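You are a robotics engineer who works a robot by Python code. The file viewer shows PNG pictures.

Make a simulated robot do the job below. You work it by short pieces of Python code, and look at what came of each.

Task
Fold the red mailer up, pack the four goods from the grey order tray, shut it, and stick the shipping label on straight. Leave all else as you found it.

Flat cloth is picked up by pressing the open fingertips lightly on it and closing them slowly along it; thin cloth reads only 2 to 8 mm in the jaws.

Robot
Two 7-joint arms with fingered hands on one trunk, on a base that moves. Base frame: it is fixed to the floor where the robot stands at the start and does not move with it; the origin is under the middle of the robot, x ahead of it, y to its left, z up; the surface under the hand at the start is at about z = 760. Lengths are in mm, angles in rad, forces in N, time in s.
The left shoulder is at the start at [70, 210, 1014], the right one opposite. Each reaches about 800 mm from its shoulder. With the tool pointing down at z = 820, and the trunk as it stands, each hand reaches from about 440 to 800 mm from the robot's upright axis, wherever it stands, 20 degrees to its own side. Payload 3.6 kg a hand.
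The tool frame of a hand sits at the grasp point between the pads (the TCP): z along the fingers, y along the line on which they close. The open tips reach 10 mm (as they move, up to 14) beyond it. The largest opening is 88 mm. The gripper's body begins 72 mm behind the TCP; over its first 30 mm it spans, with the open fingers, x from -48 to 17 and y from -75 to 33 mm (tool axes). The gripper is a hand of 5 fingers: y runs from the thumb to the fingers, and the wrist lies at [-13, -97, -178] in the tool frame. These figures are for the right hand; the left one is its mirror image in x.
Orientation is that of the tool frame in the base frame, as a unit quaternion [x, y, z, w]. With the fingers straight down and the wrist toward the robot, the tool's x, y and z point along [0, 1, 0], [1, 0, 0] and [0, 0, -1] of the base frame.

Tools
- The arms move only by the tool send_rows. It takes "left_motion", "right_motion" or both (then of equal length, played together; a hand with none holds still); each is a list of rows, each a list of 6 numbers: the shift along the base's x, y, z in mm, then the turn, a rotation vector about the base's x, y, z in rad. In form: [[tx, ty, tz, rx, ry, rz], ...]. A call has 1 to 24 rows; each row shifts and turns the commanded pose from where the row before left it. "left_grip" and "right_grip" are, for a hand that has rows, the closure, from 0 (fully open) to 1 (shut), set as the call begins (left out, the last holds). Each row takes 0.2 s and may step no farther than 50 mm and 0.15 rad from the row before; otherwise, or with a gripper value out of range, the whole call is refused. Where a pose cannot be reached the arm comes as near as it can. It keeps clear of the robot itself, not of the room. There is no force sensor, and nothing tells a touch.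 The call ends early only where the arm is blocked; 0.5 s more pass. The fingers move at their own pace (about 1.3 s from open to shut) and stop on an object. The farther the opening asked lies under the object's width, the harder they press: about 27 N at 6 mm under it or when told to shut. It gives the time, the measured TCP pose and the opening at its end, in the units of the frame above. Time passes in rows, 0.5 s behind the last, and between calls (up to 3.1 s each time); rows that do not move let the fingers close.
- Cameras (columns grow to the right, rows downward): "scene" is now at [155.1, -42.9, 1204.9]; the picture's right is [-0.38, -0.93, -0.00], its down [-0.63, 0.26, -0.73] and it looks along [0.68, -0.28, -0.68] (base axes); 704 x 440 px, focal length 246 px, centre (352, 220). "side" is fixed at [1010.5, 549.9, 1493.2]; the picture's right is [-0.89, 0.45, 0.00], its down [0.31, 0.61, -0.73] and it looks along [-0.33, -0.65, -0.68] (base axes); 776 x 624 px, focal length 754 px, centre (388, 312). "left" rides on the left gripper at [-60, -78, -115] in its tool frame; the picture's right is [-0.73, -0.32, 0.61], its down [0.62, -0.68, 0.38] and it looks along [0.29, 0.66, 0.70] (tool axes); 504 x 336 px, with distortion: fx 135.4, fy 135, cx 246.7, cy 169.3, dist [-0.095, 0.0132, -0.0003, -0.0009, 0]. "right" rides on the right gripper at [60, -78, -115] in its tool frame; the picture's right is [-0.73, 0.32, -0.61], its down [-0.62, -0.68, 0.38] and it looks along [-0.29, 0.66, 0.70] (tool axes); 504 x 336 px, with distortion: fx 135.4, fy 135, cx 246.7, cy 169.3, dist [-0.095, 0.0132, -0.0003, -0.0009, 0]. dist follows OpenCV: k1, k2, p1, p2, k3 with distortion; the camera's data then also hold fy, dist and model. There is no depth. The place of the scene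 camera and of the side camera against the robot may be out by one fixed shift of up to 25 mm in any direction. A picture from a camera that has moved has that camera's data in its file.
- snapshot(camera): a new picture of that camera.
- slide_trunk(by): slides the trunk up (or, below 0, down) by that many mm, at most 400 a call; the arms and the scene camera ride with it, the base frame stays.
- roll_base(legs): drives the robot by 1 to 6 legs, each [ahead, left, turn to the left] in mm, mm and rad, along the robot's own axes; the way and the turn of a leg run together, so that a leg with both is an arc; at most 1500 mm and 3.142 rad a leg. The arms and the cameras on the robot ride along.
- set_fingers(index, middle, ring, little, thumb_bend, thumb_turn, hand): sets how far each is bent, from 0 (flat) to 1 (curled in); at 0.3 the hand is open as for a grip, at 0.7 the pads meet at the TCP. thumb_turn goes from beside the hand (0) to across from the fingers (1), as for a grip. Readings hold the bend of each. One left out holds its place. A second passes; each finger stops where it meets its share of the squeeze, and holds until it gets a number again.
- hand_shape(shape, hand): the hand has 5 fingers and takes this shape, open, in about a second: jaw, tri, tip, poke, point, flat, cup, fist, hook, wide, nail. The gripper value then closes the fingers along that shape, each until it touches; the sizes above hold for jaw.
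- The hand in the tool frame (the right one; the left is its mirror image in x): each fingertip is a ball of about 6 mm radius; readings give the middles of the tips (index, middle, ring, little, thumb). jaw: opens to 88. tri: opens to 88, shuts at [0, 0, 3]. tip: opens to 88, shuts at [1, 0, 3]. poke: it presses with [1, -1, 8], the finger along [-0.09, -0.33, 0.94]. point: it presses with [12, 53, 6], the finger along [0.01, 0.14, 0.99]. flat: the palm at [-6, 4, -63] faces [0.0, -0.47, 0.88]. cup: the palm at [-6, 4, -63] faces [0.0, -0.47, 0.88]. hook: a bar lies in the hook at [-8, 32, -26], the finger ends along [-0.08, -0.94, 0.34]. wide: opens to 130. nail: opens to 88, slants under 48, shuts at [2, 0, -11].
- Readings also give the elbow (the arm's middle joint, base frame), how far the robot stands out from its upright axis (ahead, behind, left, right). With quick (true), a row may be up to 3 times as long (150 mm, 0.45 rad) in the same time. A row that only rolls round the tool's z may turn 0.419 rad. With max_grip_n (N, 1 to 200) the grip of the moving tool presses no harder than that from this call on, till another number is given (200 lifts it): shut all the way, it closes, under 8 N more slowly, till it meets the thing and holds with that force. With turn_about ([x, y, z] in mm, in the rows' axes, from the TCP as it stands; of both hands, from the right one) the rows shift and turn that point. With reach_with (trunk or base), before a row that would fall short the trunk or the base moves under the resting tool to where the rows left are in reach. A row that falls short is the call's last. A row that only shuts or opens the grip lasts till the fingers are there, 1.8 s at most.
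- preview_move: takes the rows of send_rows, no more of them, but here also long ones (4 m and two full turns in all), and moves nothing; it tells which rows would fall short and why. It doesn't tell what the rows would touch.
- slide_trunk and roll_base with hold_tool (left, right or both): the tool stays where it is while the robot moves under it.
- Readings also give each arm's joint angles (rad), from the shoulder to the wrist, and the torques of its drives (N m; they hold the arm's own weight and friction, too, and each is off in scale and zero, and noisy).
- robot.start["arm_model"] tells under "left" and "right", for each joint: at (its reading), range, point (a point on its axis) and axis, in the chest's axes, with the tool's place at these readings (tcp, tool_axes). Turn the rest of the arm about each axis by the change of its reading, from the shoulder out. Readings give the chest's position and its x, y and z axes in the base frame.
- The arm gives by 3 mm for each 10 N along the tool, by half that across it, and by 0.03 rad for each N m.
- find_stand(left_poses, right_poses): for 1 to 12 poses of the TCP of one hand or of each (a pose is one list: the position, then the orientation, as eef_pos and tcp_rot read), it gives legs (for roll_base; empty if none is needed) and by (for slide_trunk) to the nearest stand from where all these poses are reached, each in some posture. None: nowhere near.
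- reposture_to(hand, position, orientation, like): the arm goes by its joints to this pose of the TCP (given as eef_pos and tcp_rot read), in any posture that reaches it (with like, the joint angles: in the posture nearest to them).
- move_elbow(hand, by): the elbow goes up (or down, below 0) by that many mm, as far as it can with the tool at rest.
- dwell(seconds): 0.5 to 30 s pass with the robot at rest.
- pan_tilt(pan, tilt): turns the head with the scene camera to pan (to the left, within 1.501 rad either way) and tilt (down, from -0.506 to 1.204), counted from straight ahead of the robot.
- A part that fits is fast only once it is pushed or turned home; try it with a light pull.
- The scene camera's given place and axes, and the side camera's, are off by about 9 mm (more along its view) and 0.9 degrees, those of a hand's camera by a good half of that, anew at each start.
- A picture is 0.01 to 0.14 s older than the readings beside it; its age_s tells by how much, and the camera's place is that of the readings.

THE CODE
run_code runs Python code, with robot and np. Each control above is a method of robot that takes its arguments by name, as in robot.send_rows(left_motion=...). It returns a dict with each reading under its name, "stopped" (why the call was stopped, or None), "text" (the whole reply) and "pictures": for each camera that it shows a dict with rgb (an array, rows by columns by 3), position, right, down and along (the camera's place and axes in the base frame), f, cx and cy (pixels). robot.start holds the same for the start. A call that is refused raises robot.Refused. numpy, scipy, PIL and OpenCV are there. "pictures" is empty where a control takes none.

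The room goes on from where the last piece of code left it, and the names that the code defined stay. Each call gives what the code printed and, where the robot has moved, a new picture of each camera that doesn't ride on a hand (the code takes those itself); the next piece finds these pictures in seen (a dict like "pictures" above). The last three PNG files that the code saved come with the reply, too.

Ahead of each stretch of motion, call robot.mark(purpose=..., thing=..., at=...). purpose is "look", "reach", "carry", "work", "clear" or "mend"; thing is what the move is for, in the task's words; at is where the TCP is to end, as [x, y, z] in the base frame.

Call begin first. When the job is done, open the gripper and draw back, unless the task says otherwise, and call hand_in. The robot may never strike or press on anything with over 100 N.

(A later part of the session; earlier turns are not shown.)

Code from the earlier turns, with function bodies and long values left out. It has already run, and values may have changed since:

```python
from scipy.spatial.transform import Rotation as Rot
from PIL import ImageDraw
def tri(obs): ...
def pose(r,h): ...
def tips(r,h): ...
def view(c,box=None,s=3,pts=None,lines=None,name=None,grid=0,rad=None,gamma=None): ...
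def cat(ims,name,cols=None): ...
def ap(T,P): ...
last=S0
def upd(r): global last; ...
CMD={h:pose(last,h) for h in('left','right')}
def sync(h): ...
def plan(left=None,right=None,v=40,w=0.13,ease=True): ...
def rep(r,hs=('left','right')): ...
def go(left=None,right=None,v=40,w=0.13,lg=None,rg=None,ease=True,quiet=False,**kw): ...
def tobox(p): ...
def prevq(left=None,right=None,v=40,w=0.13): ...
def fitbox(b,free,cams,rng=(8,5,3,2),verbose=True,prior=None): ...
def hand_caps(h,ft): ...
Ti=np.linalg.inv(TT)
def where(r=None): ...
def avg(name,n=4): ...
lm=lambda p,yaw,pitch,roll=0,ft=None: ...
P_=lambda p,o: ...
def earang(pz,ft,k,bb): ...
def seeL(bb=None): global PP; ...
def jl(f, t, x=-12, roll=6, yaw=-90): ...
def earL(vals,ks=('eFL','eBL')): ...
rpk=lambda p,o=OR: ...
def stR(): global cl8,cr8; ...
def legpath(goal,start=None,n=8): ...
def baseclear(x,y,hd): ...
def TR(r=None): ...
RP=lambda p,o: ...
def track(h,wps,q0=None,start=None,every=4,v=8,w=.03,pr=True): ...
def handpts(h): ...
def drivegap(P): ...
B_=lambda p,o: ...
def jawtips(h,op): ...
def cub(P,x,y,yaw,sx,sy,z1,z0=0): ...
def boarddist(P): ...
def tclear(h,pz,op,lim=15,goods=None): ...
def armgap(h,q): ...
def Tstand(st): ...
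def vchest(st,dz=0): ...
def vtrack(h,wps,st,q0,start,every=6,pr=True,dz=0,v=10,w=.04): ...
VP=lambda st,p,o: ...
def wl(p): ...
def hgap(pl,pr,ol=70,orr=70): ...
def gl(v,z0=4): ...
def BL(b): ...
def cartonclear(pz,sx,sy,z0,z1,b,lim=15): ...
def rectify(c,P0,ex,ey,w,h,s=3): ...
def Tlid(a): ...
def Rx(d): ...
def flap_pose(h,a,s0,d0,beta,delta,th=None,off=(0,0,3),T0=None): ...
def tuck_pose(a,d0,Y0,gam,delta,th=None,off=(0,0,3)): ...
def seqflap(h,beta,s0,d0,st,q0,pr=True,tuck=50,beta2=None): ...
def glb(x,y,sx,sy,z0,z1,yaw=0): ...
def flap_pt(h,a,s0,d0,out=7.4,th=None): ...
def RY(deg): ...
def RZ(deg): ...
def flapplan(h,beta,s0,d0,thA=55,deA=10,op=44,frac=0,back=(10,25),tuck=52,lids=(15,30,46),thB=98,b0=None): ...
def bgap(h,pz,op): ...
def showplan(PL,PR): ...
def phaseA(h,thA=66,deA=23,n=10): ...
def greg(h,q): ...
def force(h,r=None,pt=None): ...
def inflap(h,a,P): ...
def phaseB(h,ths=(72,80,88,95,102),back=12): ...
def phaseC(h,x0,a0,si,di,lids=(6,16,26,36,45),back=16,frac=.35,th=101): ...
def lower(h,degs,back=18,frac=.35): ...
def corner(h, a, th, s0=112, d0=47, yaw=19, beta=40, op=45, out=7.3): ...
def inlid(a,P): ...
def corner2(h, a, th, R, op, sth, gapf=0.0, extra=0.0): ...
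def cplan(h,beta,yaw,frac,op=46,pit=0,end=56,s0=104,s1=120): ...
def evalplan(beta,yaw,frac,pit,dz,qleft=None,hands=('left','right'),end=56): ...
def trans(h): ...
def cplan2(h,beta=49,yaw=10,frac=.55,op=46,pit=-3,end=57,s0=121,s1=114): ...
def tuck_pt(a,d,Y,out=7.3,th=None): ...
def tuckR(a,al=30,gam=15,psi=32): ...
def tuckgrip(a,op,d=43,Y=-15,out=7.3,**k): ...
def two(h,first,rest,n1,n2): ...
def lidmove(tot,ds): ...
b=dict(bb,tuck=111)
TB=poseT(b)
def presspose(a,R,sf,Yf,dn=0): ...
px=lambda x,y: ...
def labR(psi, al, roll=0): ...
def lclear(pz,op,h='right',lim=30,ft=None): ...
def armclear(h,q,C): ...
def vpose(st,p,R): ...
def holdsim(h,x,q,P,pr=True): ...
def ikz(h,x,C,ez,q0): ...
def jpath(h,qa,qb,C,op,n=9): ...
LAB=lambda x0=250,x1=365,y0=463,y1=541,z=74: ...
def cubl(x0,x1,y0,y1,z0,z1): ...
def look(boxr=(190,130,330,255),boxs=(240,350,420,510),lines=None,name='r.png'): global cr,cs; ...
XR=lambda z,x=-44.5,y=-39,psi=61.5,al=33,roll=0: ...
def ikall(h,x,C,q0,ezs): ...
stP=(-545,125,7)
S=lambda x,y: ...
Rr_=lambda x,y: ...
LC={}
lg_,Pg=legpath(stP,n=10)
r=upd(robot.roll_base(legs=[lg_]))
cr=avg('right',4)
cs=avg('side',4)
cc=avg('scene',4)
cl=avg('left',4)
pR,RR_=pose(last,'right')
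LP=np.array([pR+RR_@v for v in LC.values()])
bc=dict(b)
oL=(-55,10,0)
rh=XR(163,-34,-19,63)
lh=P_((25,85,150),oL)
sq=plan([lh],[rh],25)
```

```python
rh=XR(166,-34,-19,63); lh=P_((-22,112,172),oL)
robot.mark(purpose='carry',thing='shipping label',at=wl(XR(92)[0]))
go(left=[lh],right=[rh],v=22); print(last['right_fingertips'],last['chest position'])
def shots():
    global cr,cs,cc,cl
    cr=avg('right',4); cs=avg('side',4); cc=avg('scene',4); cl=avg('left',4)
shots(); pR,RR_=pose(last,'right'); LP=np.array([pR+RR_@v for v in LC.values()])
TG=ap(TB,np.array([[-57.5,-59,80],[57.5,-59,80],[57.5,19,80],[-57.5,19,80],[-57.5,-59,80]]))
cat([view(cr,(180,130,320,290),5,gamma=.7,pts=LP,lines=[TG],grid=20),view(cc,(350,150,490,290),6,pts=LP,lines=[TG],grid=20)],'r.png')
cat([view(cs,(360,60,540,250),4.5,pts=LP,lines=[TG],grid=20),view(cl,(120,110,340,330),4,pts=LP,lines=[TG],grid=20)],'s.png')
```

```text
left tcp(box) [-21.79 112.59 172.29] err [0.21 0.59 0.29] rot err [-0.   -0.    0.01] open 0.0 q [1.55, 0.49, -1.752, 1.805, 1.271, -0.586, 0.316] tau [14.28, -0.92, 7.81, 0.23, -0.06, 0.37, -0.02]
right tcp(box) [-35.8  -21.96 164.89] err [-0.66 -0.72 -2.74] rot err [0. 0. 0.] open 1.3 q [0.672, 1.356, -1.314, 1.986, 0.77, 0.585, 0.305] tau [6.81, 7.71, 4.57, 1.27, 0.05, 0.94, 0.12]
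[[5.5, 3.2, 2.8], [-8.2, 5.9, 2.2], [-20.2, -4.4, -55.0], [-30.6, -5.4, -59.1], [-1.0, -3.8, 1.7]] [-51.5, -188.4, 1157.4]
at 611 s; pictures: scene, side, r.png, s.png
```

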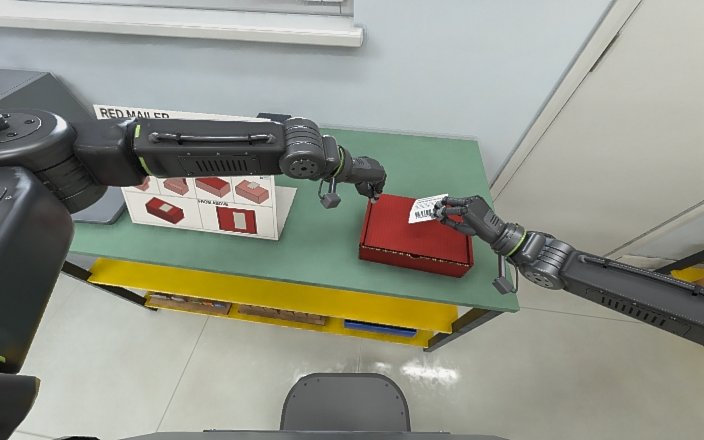

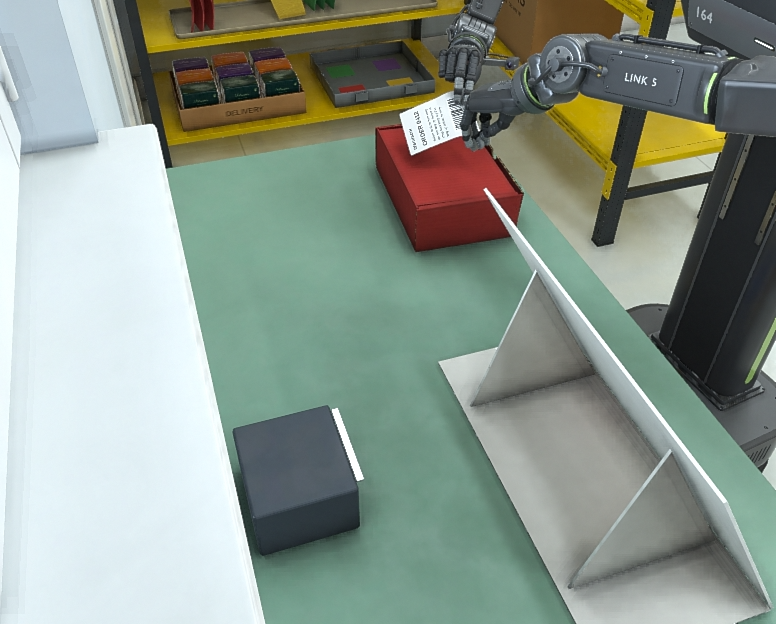

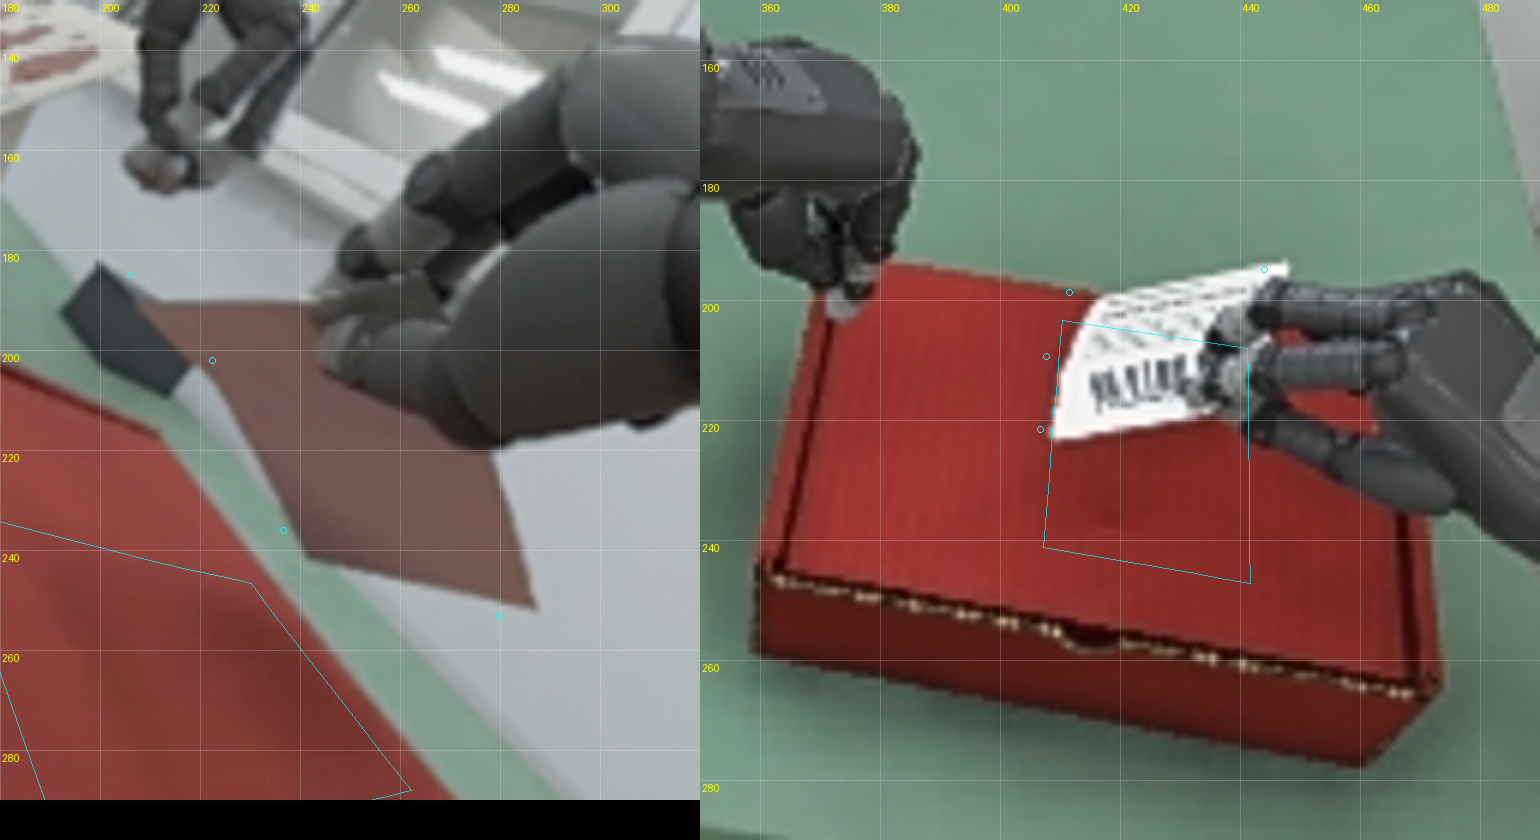

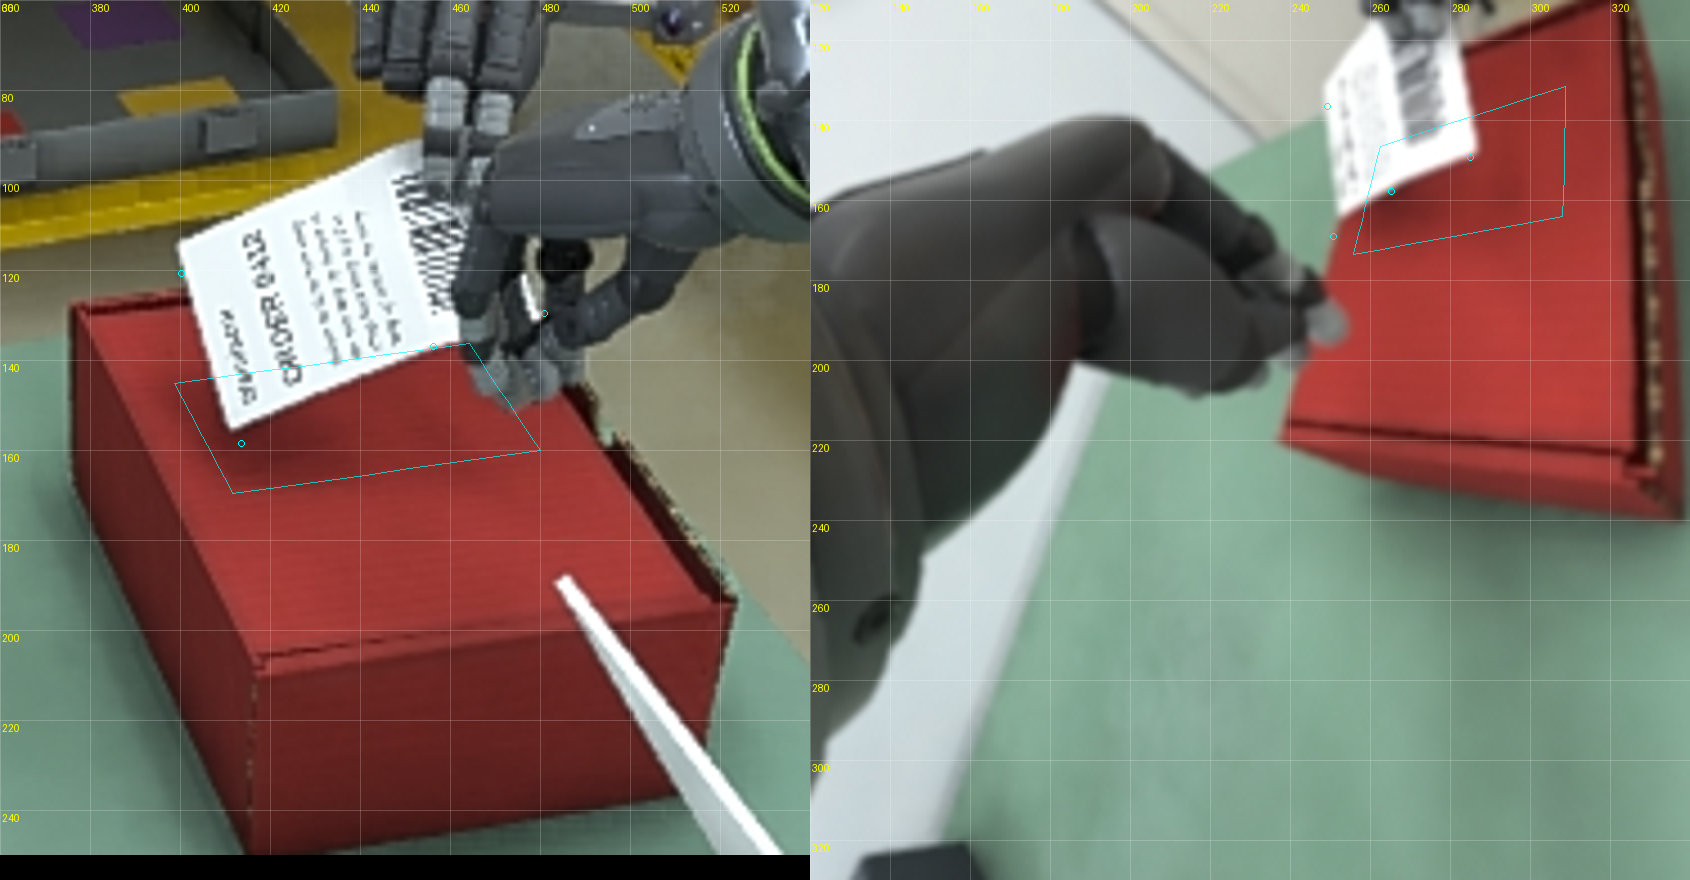

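```python
fr=lambda x,y:(cr,180+x/5,130+y/5); fc=lambda x,y:(cc,350+(x-700)/6,150+y/6); fs=lambda x,y:(cs,360+x/4.5,60+y/4.5); fl=lambda x,y:(cl,120+(x-810)/4,110+y/4)
OB={'NL':[fr(133,298),fc(1051,441),fs(541,322),fl(1478,152)],'FL':[fr(306,558),fc(1098,297),fs(231,432),fl(1339,218)],'FR':[fr(539,612),fc(1288,260),fs(177,243),fl(1324,85)],'KL':[fr(212,375),fl(1393,184)]}
LC2={}
for n,o in OB.items():
    X,e=tri(o); LC2[n]=RR_.T@(X-pR); print(n,np.round(tobox(X),1),np.round(e,1),'tool',np.round(LC2[n],1),'was',np.round(LC[n],1))
print(np.round(tobox(tips(last,'right')),1), np.round(tobox(pR+RR_@[0,0,3]),1))
A=np.array([LC[k] for k in LC])-[0,0,3]; Bq=np.array([LC2[k] for k in LC])-[0,0,3]
Rk,_=Rot.align_vectors(Bq,A); print('turn in the hand (tool axes, deg)',np.round(np.degrees(Rk.as_rotvec()),1))
```

```text
NL [-48.8  27.3 138.8] [1.6 0.8 1.4 0.7] tool [33.8 -1.4 46.1] was [35.9  4.9 47.4]
FL [56.   7.9 99.5] [0.7 0.3 1.2 0.5] tool [-68.5 -17.7  92.6] was [-62.3 -11.1 100.8]
FR [ 56.8 -58.9 136.9] [0.3 1.1 0.5 1. ] tool [-99.4 -18.3  22.6] was [-96.7 -21.   33.1]
KL [ -8.9  27.1 133.8] [1.1 1.1] tool [-1.9  4.3 63.8] was [ 0.3  8.  65.8]
[[-38.9 -15.8 166.1]
 [-26.2 -21.2 168.6]
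 [-39.7 -74.5 191. ]
 [-32.2 -82.7 192.4]
 [-35.2 -23.  160.8]] [-34.7 -19.7 163.3]
turn in the hand (tool axes, deg) [ 5.5 -3.9 -2.8]
at 611 s; pictures: none, as the robot has not moved
```

```python
b1=fitbox(bc,['x','y','yaw'],[cs,cc,cl],rng=(4,3,2))
for c in (cs,cc,cl): fitbox(bc,['x','y','yaw'],[c],rng=(4,3,2))
for c,n in ((cs,'side'),(cc,'scene'),(cl,'left')): print(n,np.round(tobox(np.asarray(c['position']))))
def twist(KL,FL,FR):
    a=(FL-KL)/np.linalg.norm(FL-KL); c=(FL-FR)/np.linalg.norm(FL-FR); return np.degrees(np.arctan2(a[1]-c[0],a[0]+c[1]))
Q={k:tobox(pR+RR_@v) for k,v in LC2.items()}; print('twist',twist(Q['KL'],Q['FL'],Q['FR']))
path=[XR(146,-28.5,-21,71),XR(125,-36.5,-28,71),XR(108,-42,-33,71,35),XR(93,-43.5,-35,71,40)]
for x_ in path: print(lclear(x_,0,lim=40),{k:wl(tobox(x_[0]+x_[1]@v)) for k,v in LC2.items()})
print(track('right',path,every=3))
N,Pc,Rc=hand_caps('right',jawtips('right',0)); Pb=tobox(path[-1][0]+Pc@path[-1][1].T); d=cub(Pb,-3,0,0,176,254,82)-Rc
print({n:round(d[N==n].min(),1) for n in set(N)})
```

```text
Traceback (most recent call last):
  File "code24", line 25, in fitbox
    P,D,polys=edge_samples(b); M=[]
              ~~~~~~~~~~~~^^^
  File "code24", line 11, in edge_samples
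    for k,Q in panels(b).items():
               ~~~~~~^^^
  File "code11", line 7, in panels
    I=np.eye(4); out['base']=(I,Z([(-A,-Bw),(A,-Bw),(A,Bw),(-A,Bw)]))
                                ~^^^^^^^^^^^^^^^^^^^^^^^^^^^^^^^^^^^
  File "code11", line 6, in <lambda>
    g=lambda k:a.get(k,0); out={}; Z=lambda L:np.array([[x,y,0] for x,y in L],float)
                                              ~~~~~~~~^^^^^^^^^^^^^^^^^^^^^^^^^^^^^^
ValueError: setting an array element with a sequence. The requested array has an inhomogeneous shape after 2 dimensions. The detected shape was (4, 3) + inhomogeneous part.
at 611 s; pictures: none, as the robot has not moved
```

```python
A=81.5
b1=fitbox(bc,['x','y','yaw'],[cs,cc,cl],rng=(4,3,2))
for c_ in (cs,cc,cl): fitbox(bc,['x','y','yaw'],[c_],rng=(4,3,2))
def twist(KL,FL,FR):
    a=(FL-KL)/np.linalg.norm(FL-KL); c=(FL-FR)/np.linalg.norm(FL-FR); return np.degrees(np.arctan2(a[1]-c[0],a[0]+c[1]))
Q_={k:tobox(pR+RR_@v) for k,v in LC2.items()}; print('twist',twist(Q_['KL'],Q_['FL'],Q_['FR']))
lpath=[XR(146,-28.5,-21,71),XR(125,-36.5,-28,71),XR(108,-42,-33,71,35),XR(93,-43.5,-35,71,40)]
for x_ in lpath: print(lclear(x_,0,lim=40),{k:wl(tobox(x_[0]+x_[1]@v)) for k,v in LC2.items()})
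print(track('right',lpath,every=3))
N_,Pc,Rc=hand_caps('right',jawtips('right',0)); Pb=tobox(lpath[-1][0]+Pc@lpath[-1][1].T); d_=cub(Pb,-3,0,0,176,254,82)-Rc
print({str(n):float(round(d_[N_==n].min(),1)) for n in set(N_)})
```

```text
n [38, 50, 88] med 0.47 {'x': (-33.9, 0.4), 'y': (9.3, 0.6), 'yaw': (-4.1, 0.3)}
n [37] med 0.32 {'x': (-30.4, 0.9), 'y': (14.6, 1.6), 'yaw': (-4.7, 0.4)}
n [55] med 0.28 {'x': (-32.4, 1.2), 'y': (9.7, 0.7), 'yaw': (-2.3, 0.8)}
n [89] med 0.32 {'x': (-34.4, 0.6), 'y': (9.8, 0.7), 'yaw': (-4.3, 0.4)}
twist -7.953038592689283
 {'NL': [-48.9, 23.5, 121.3], 'FL': [57.6, 18.6, 82.3], 'FR': [67.6, -47.3, 120.0], 'KL': [-9.4, 28.8, 116.5]}
box:thumb 29 {'NL': [-56.9, 16.5, 100.3], 'FL': [49.6, 11.6, 61.3], 'FR': [59.6, -54.3, 99.0], 'KL': [-17.4, 21.8, 95.5]}
box:thumb 14 {'NL': [-62.7, 10.7, 82.1], 'FL': [43.4, 4.5, 42.1], 'FR': [53.8, -60.1, 81.8], 'KL': [-23.2, 15.8, 76.6]}
box:thumb 0 {'NL': [-65.0, 6.4, 64.2], 'FL': [39.9, -3.2, 21.8], 'FR': [51.5, -64.3, 66.4], 'KL': [-25.7, 11.0, 57.2]}
0 [ 459. -193.  163.] ep  0 mg 0.57 [ 0.7   1.34 -1.33  1.94  0.7   0.6   0.38]
3 [ 462. -195.  151.] ep  0 mg 0.68 [ 0.76  1.29 -1.39  1.83  0.53  0.7   0.55]
6 [ 456. -199.  132.] ep  0 mg 0.66 [ 0.74  1.27 -1.41  1.78  0.5   0.76  0.55]
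9 [ 448. -204.  110.] ep  0 mg 0.65 [ 0.71  1.26 -1.43  1.75  0.48  0.77  0.53]
12 [ 446. -206.   95.] ep  0 mg 0.73 [ 0.74  1.27 -1.46  1.76  0.43  0.69  0.57]
(array([ 0.74,  1.27, -1.46,  1.76,  0.43,  0.69,  0.57]), np.float64(0.0), np.float64(0.57))
{'index': 9.1, 'middle': 8.2, 'wristj': 65.4, 'thumb': 0.0, 'wrist': 23.2, 'cam': 51.2, 'ring': 11.0, 'palm': 29.4, 'little': 19.5, 'camarm': 55.8}
at 611 s; pictures: none, as the robot has not moved
```

```python
TG=ap(TB,np.array([[-60.5,-59,80],[54.5,-59,80],[54.5,19,80],[-60.5,19,80],[-60.5,-59,80]]))
lpath=[XR(150,-31.5,-21,71),XR(125,-39.5,-28,71),XR(108,-45,-33,71,34)]
go(right=lpath,v=9,w=.07); print(last['right_fingertips'],last['chest position'],force('right'))
shots(); pR,RR_=pose(last,'right')
def show():
    cat([view(cr,(180,130,320,290),5,gamma=.7,lines=[TG],grid=20),view(cc,(350,150,490,290),6,lines=[TG],grid=20)],'r.png')
    cat([view(cs,(360,60,540,250),4.5,lines=[TG],grid=20),view(cl,(220,100,340,220),7,lines=[TG],grid=20)],'s.png')
show()
```

```text
right tcp(box) [-46.35 -35.13 109.79] err [-0.54  0.22  0.11] rot err [ 0.  0. -0.] open 1.1 q [0.703, 1.26, -1.447, 1.751, 0.511, 0.792, 0.489] tau [6.23, 7.9, 3.99, 1.03, 0.23, 0.78, 0.09]
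[[5.5, 3.2, 2.8], [-8.2, 5.9, 2.2], [-20.2, -4.4, -55.0], [-30.6, -5.4, -59.1], [-1.0, -3.8, 1.7]] [-50.8, -189.4, 1160.5] [0.2 0.1 0.5]
at 613 s; pictures: scene, side, r.png, s.png
```

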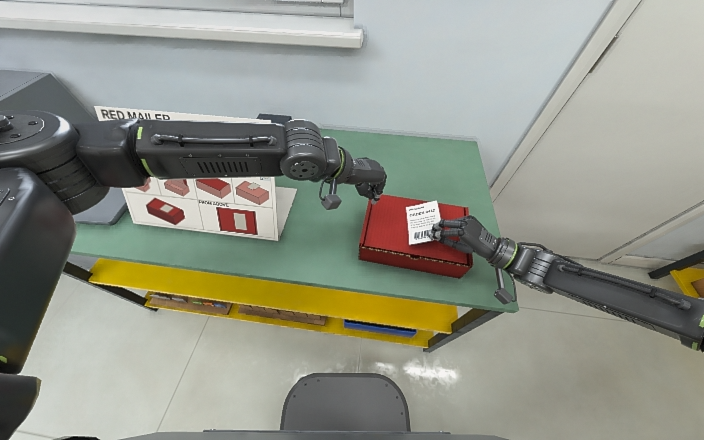

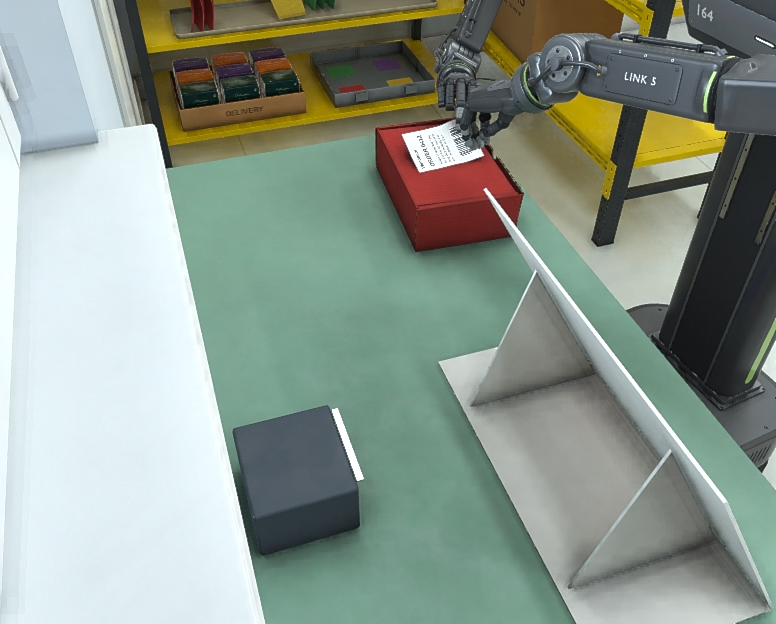

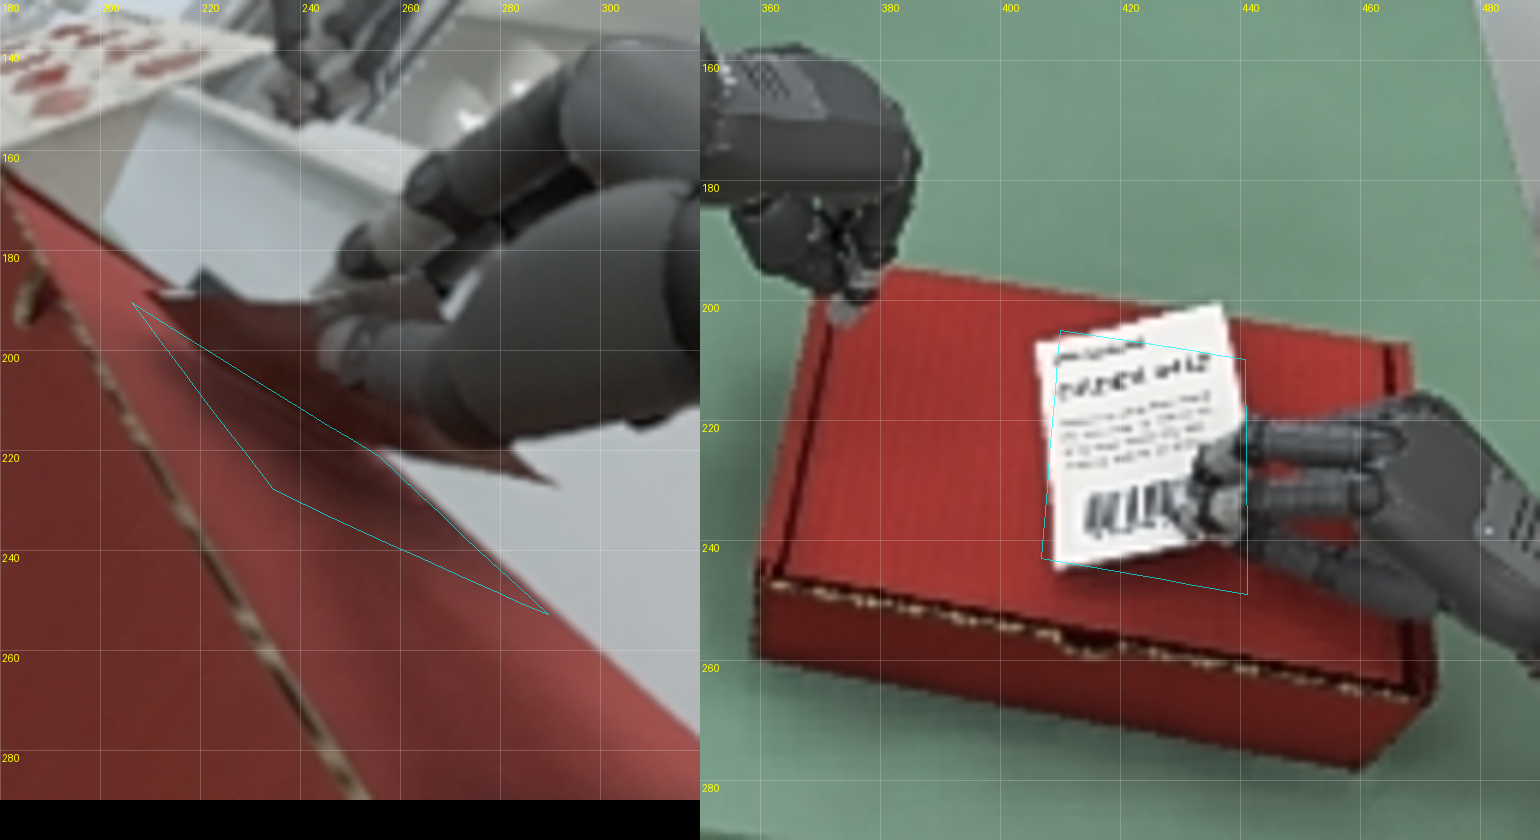

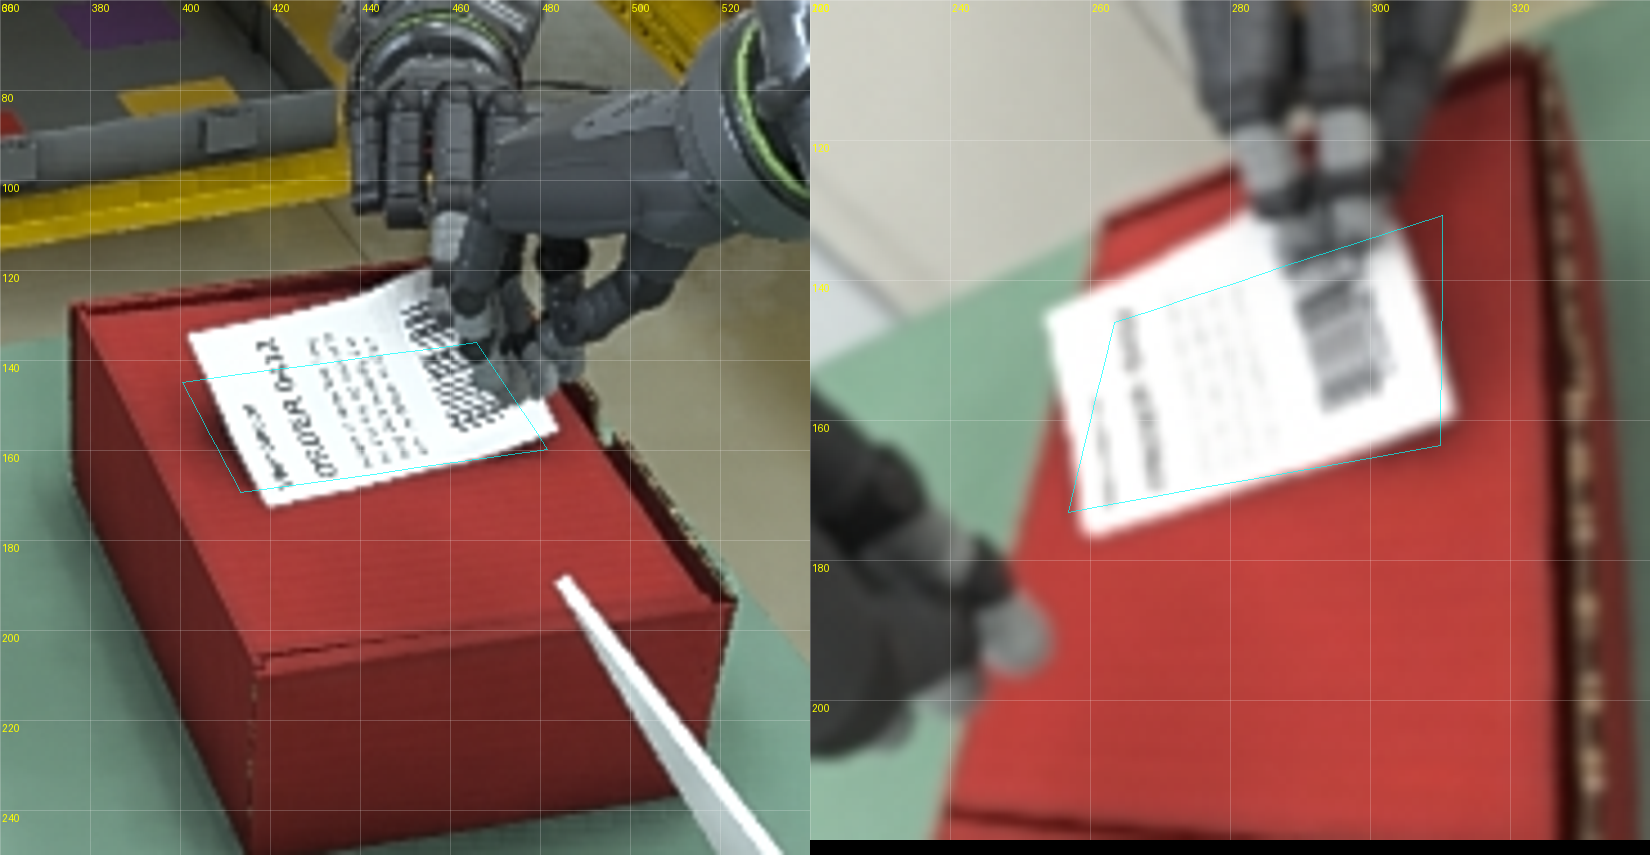

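```python
fl=lambda x,y:(cl,220+(x-810)/7,100+y/7)
def corners(OB):
    o={}
    for n,v in OB.items():
        X,e=tri(v); o[n]=tobox(X); print(n,np.round(o[n],1),np.round(e,1))
    return o
Q_=corners({'NL':[fr(141,291),fc(1055,572),fs(559,430),fl(1459,417)],'FL':[fc(1034,342),fs(270,508),fl(1084,539)],'FR':[fr(559,486),fc(1221,301),fs(188,335),fl(1042,315)]})
print('twist',twist(Q_['NL'],Q_['FL'],Q_['FR']),'left edge',np.degrees(np.arctan2(*(Q_['FL']-Q_['NL'])[[1,0]])),'far edge',np.degrees(np.arctan2(-(Q_['FL']-Q_['FR'])[0],(Q_['FL']-Q_['FR'])[1])))
print('P',np.round(tobox(pR+RR_@[0,0,3]),1))
```

```text
NL [-65.8  13.6  83.7] [2.3 1.5 0.6 0.8]
FL [46.7 29.3 78.8] [0.2 0.1 0.3]
FR [ 57.8 -39.9 110.1] [0.9 0.5 0.4 0.3]
twist 8.503078683167582 left edge 7.9524180968515985 far edge 9.105674181007135
P [-45.5 -32.8 108.1]
at 613 s; pictures: none, as the robot has not moved
```

```python
go(right=[XR(106,-46,-31,62.7,34),XR(96,-46.5,-34,62.7,34)],v=5,w=.045); print(last['right_fingertips'],last['chest position'],force('right'))
shots(); pR,RR_=pose(last,'right'); show()
```

```text
right tcp(box) [-47.55 -37.04  97.49] err [ 0.09 -0.83 -0.19] rot err [ 0. -0. -0.] open 0.7 q [0.569, 1.272, -1.377, 1.826, 0.737, 0.723, 0.229] tau [5.72, 8.41, 4.16, 1.19, 0.04, 0.9, 0.12]
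[[5.5, 3.2, 2.8], [-6.6, 5.8, 1.9], [-20.2, -4.4, -55.0], [-30.6, -5.4, -59.1], [-1.0, -3.8, 1.7]] [-51.0, -189.4, 1160.5] [0.1 0.2 0.2]
at 615 s; pictures: scene, side, r.png, s.png
```

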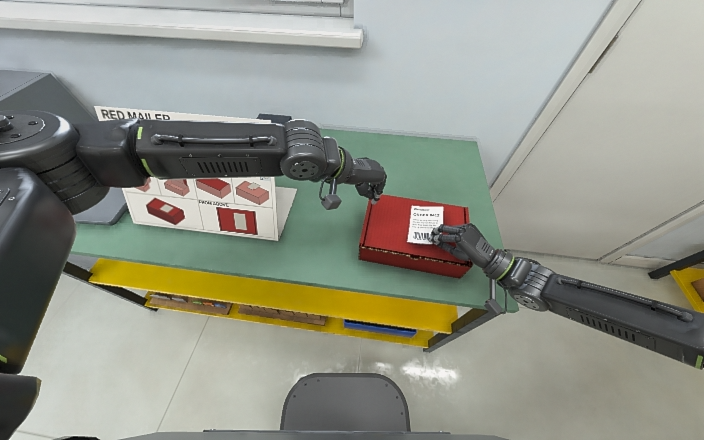

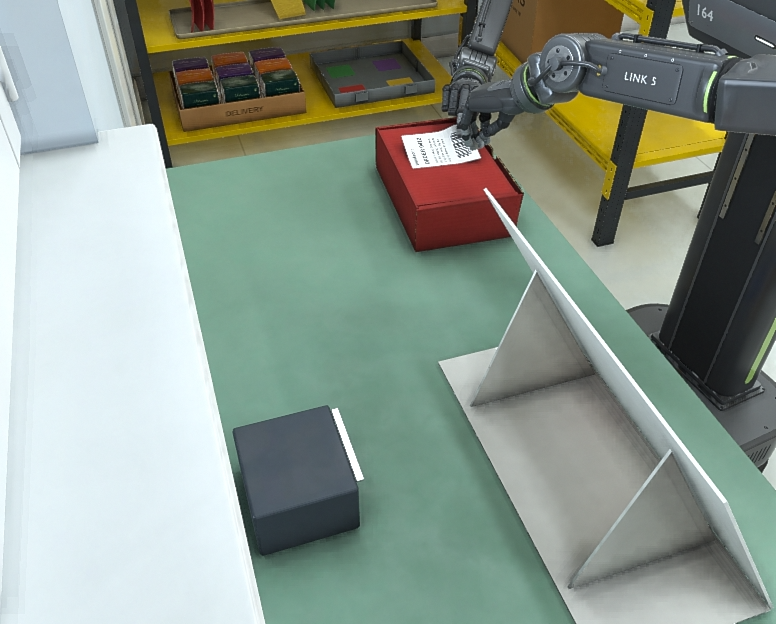

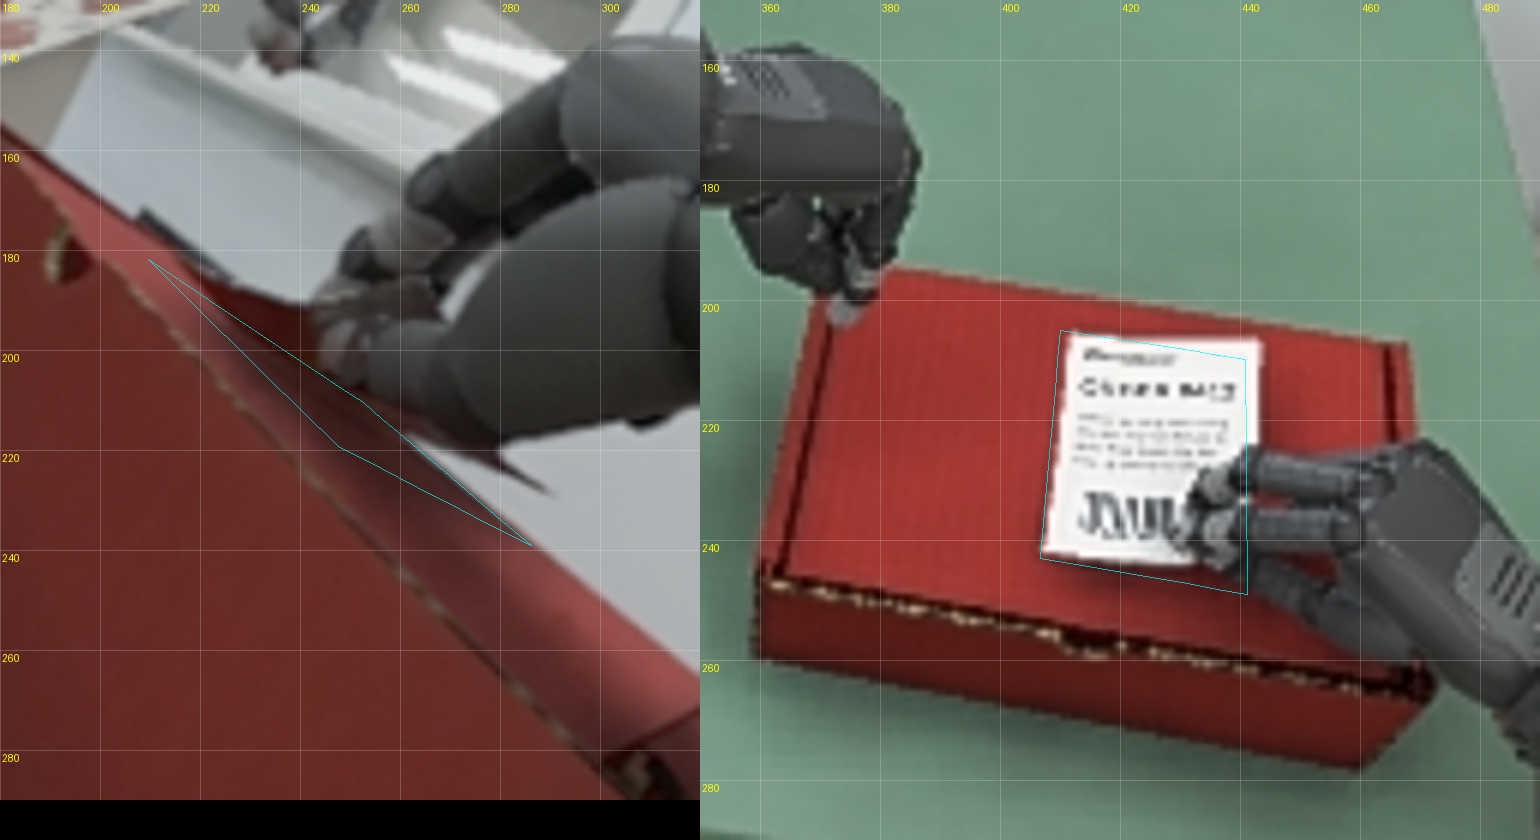

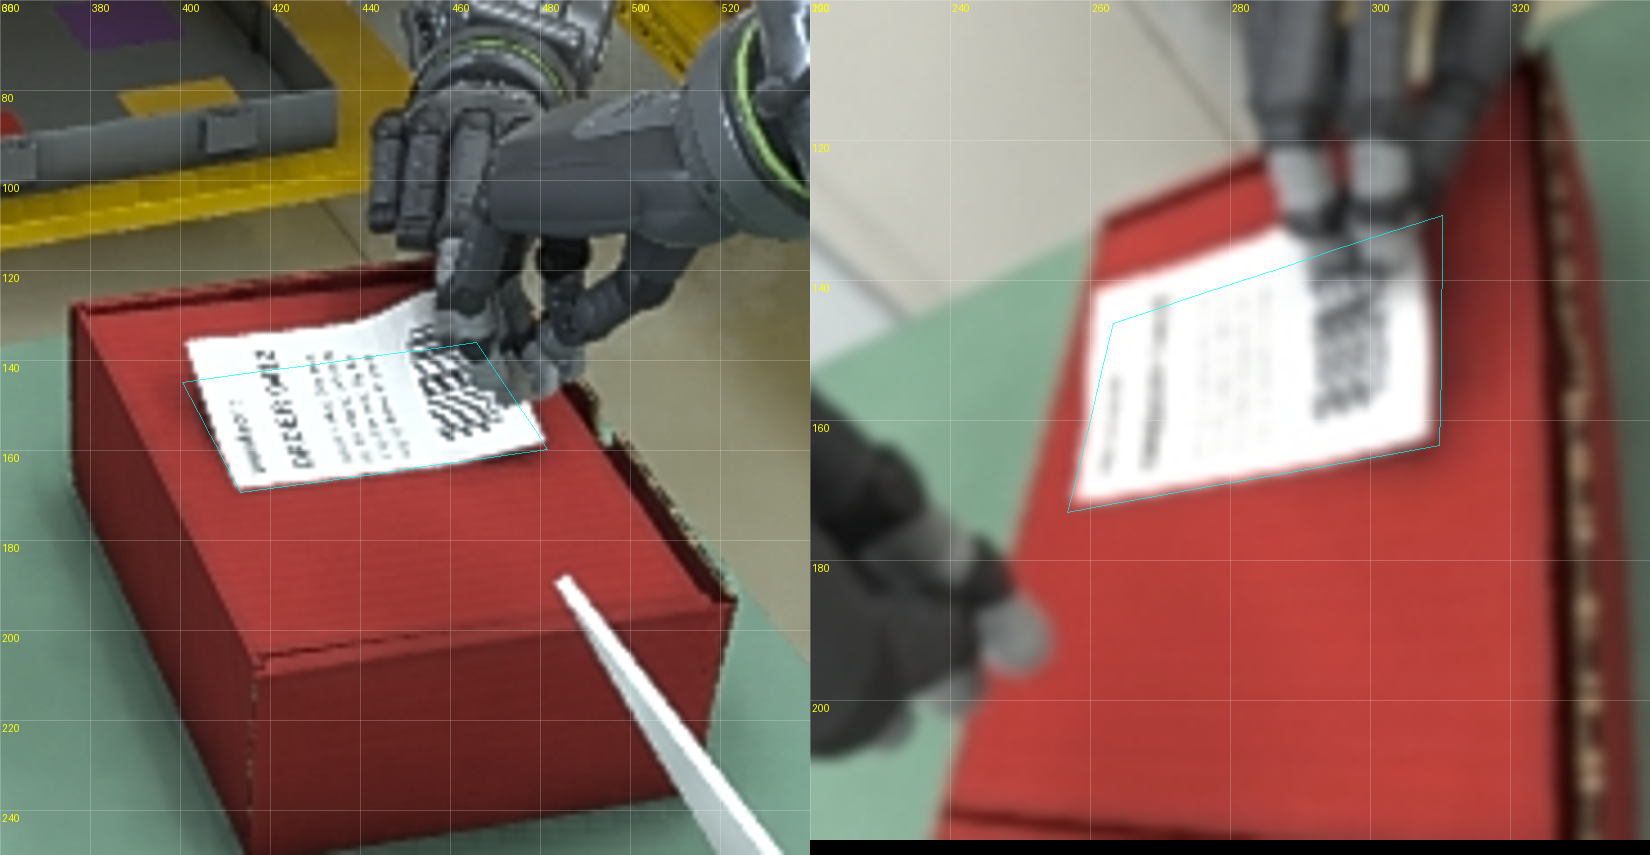

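```python
Q_=corners({'NL':[fc(1041,552),fs(546,440),fl(1430,433)],'FL':[fc(1068,333),fs(238,490),fl(1074,502)],'FR':[fr(551,494),fc(1262,338),fs(185,343),fl(1094,291)]})
print('twist',twist(Q_['NL'],Q_['FL'],Q_['FR']),'left edge',np.degrees(np.arctan2(*(Q_['FL']-Q_['NL'])[[1,0]])),'far edge',np.degrees(np.arctan2(-(Q_['FL']-Q_['FR'])[0],(Q_['FL']-Q_['FR'])[1])))
def top(c,z=79.5,s=3):
    # view from above, far end up, left to the left
    return rectify(c,ap(TB,(100,140,z)),-TB[:3,1],-TB[:3,0],280,205,s)
ims=[]
for c_ in (cs,cc,cl):
    im=top(c_); d=ImageDraw.Draw(im,'RGBA')
    for y in (114,19,-59,-114): d.line([((140-y)*3,0),((140-y)*3,615)],fill=(0,255,255,110))
    for x in (80,54.5,-60.5,-80): d.line([(0,(100-x)*3),(840,(100-x)*3)],fill=(0,255,255,110))
    ims.append(im)
cat(ims,'t.png',2)
print(last['left_fingertips'],last['left_bend'])
for o in [(-55,10,0),(-70,5,0),(-85,5,0)]:
    ps=[P_((10,5,110),o),P_((10,5,88),o),P_((45,10,88),o),P_((45,-50,88),o),P_((-55,-50,88),o),P_((-55,10,88),o)]
    print(o,track('left',ps,pr=False),hgap(ps[1],CMD['right'],0,0),bgap('left',ps[1],0))
```

```text
NL [-59.7  19.   84.3] [0.8 0.4 0.8]
FL [54.3 15.1 78.9] [0.5 0.2 0.5]
FR [ 52.3 -58.9  96.3] [3.  2.1 1.4 1.1]
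twist -1.787132503471368 left edge -1.9738333499521488 far edge -1.5955915421221363
[[-5.3, 0.5, 2.7], [9.0, 1.0, 2.8], [23.7, 2.5, 0.6], [35.5, 2.9, -10.1], [-0.3, 7.1, -2.2]] [0.71, 0.72, 0.71, 0.71, 0.77, 1.0]
(-55, 10, 0) (array([ 1.35,  0.2 , -1.81,  1.68,  0.8 , -0.6 ,  0.7 ]), np.float64(0.0), np.float64(0.26)) 36 208
(-70, 5, 0) (array([ 1.45,  0.14, -1.89,  1.54,  1.42, -0.51,  0.05]), np.float64(0.0), np.float64(0.15)) 29 200
(-85, 5, 0) (array([ 1.39,  0.12, -1.8 ,  1.4 ,  1.83, -0.63, -0.59]), np.float64(4.1), np.float64(0.0)) 23 191
at 615 s; pictures: t.png
```

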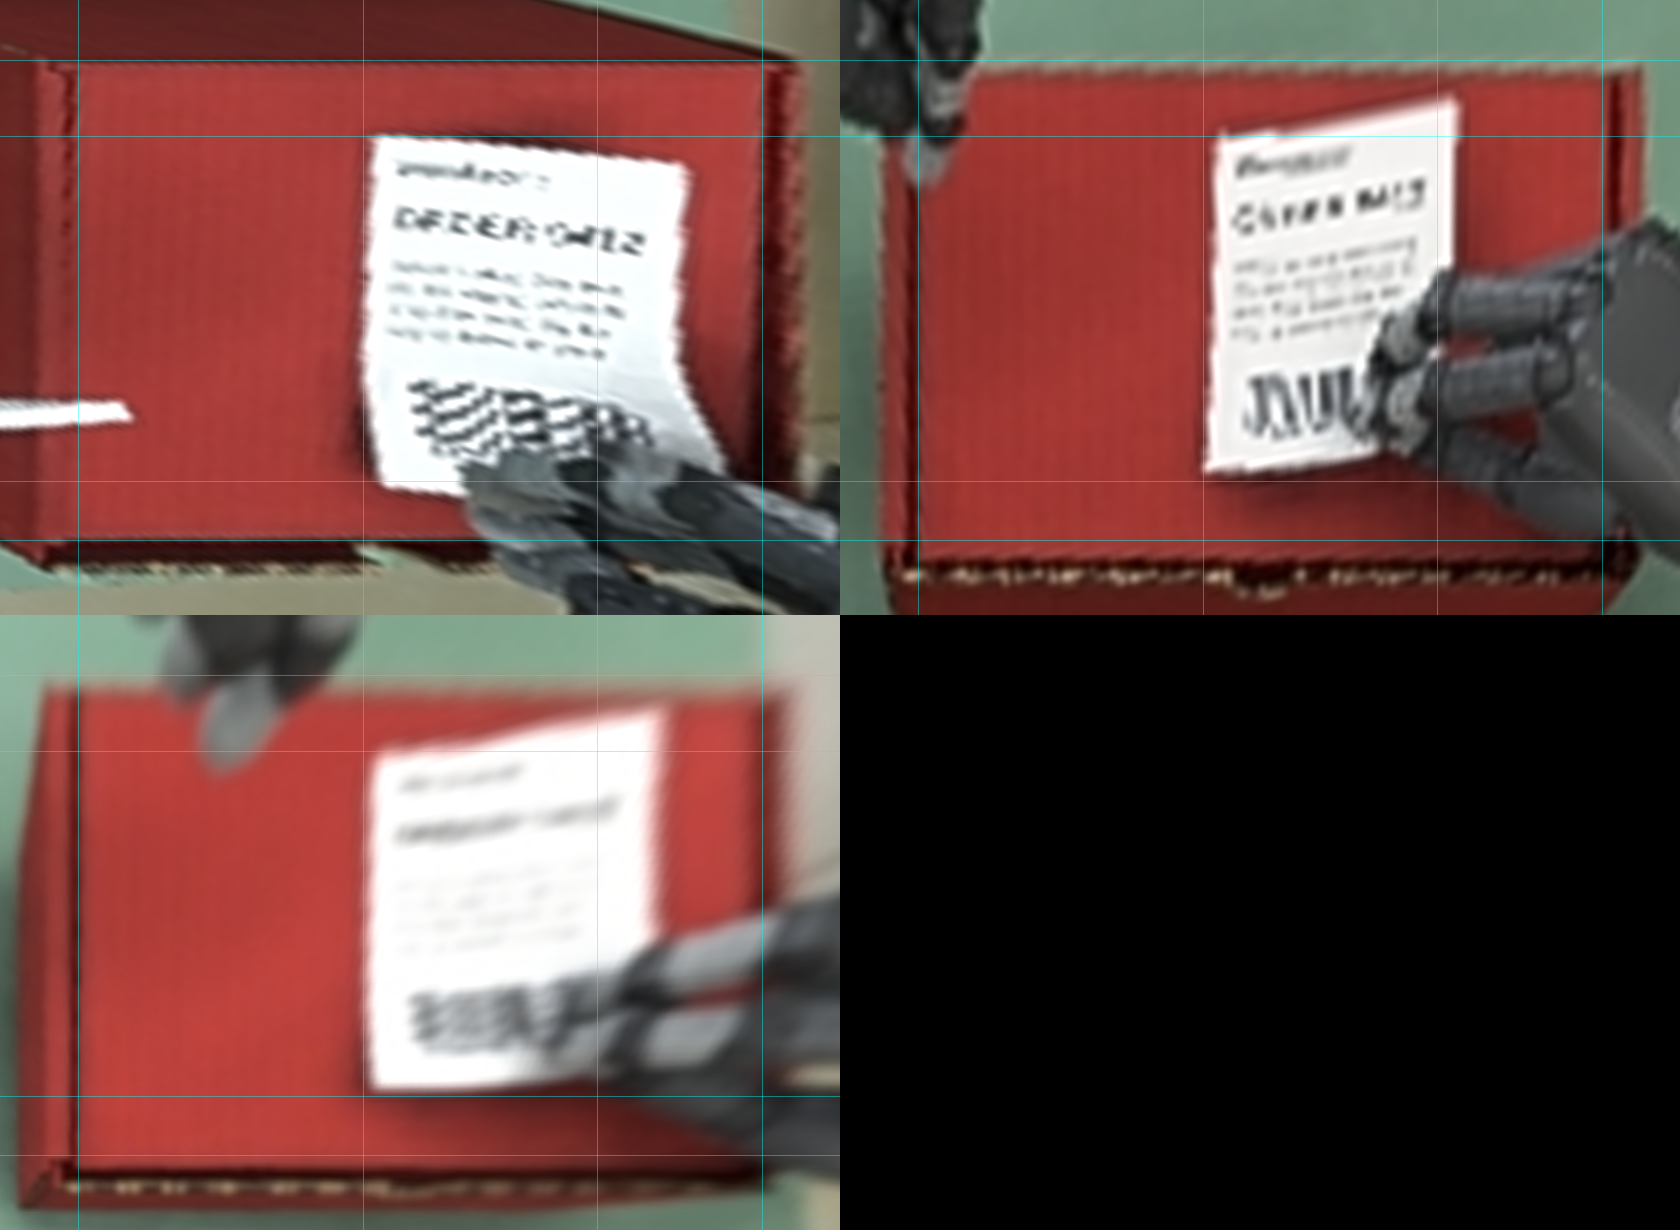

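```python
robot.mark(purpose='work',thing='shipping label',at=wl(P_((12,-4,86),oL)[0]))
go(left=[P_((5,18,122),oL),P_((12,-4,101),oL)],right=[XR(96,-46.5,-34,64.5,34)],v=20); print(last['right_fingertips'],last['chest position'],force('right'),force('left'))
shots()
def tops(z=79.5,cams=None):
    ims=[]
    for c_ in cams or (cs,cc,cl):
        im=top(c_,z); d=ImageDraw.Draw(im,'RGBA')
        for y in (114,19,-59,-114): d.line([((140-y)*3,0),((140-y)*3,615)],fill=(0,255,255,110))
        for x in (80,54.5,-60.5,-80): d.line([(0,(100-x)*3),(840,(100-x)*3)],fill=(0,255,255,110))
        ims.append(im)
    ims.append(view(cr,(180,130,320,270),615/140,gamma=.7,lines=[TG]))
    cat(ims,'t.png',2)
tops(); view(cl,None,2,lines=[TG],name='l.png')
```

```text
left tcp(box) [ 11.7   -4.91 100.69] err [-0.3  -0.91 -0.31] rot err [0.   0.   0.01] open 0.0 q [1.384, 0.08, -1.775, 1.384, 1.136, -0.529, 0.38] tau [14.78, -1.97, 7.38, 0.76, -0.02, 0.44, -0.03]
right tcp(box) [-48.54 -37.68  97.89] err [-0.96 -1.43  0.21] rot err [ 0.01  0.   -0.01] open 0.7 q [0.588, 1.271, -1.389, 1.813, 0.695, 0.733, 0.278] tau [5.94, 8.13, 3.92, 1.61, 0.1, 0.86, 0.12]
[[5.5, 3.2, 2.8], [-6.6, 5.8, 1.9], [-20.2, -4.4, -55.0], [-30.6, -5.4, -59.1], [-1.0, -3.8, 1.7]] [-49.7, -189.8, 1159.9] [ 0.1 -0.7  0.4] [-0.2  0.2  0.1]
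at 617 s; pictures: scene, side, t.png, l.png
```

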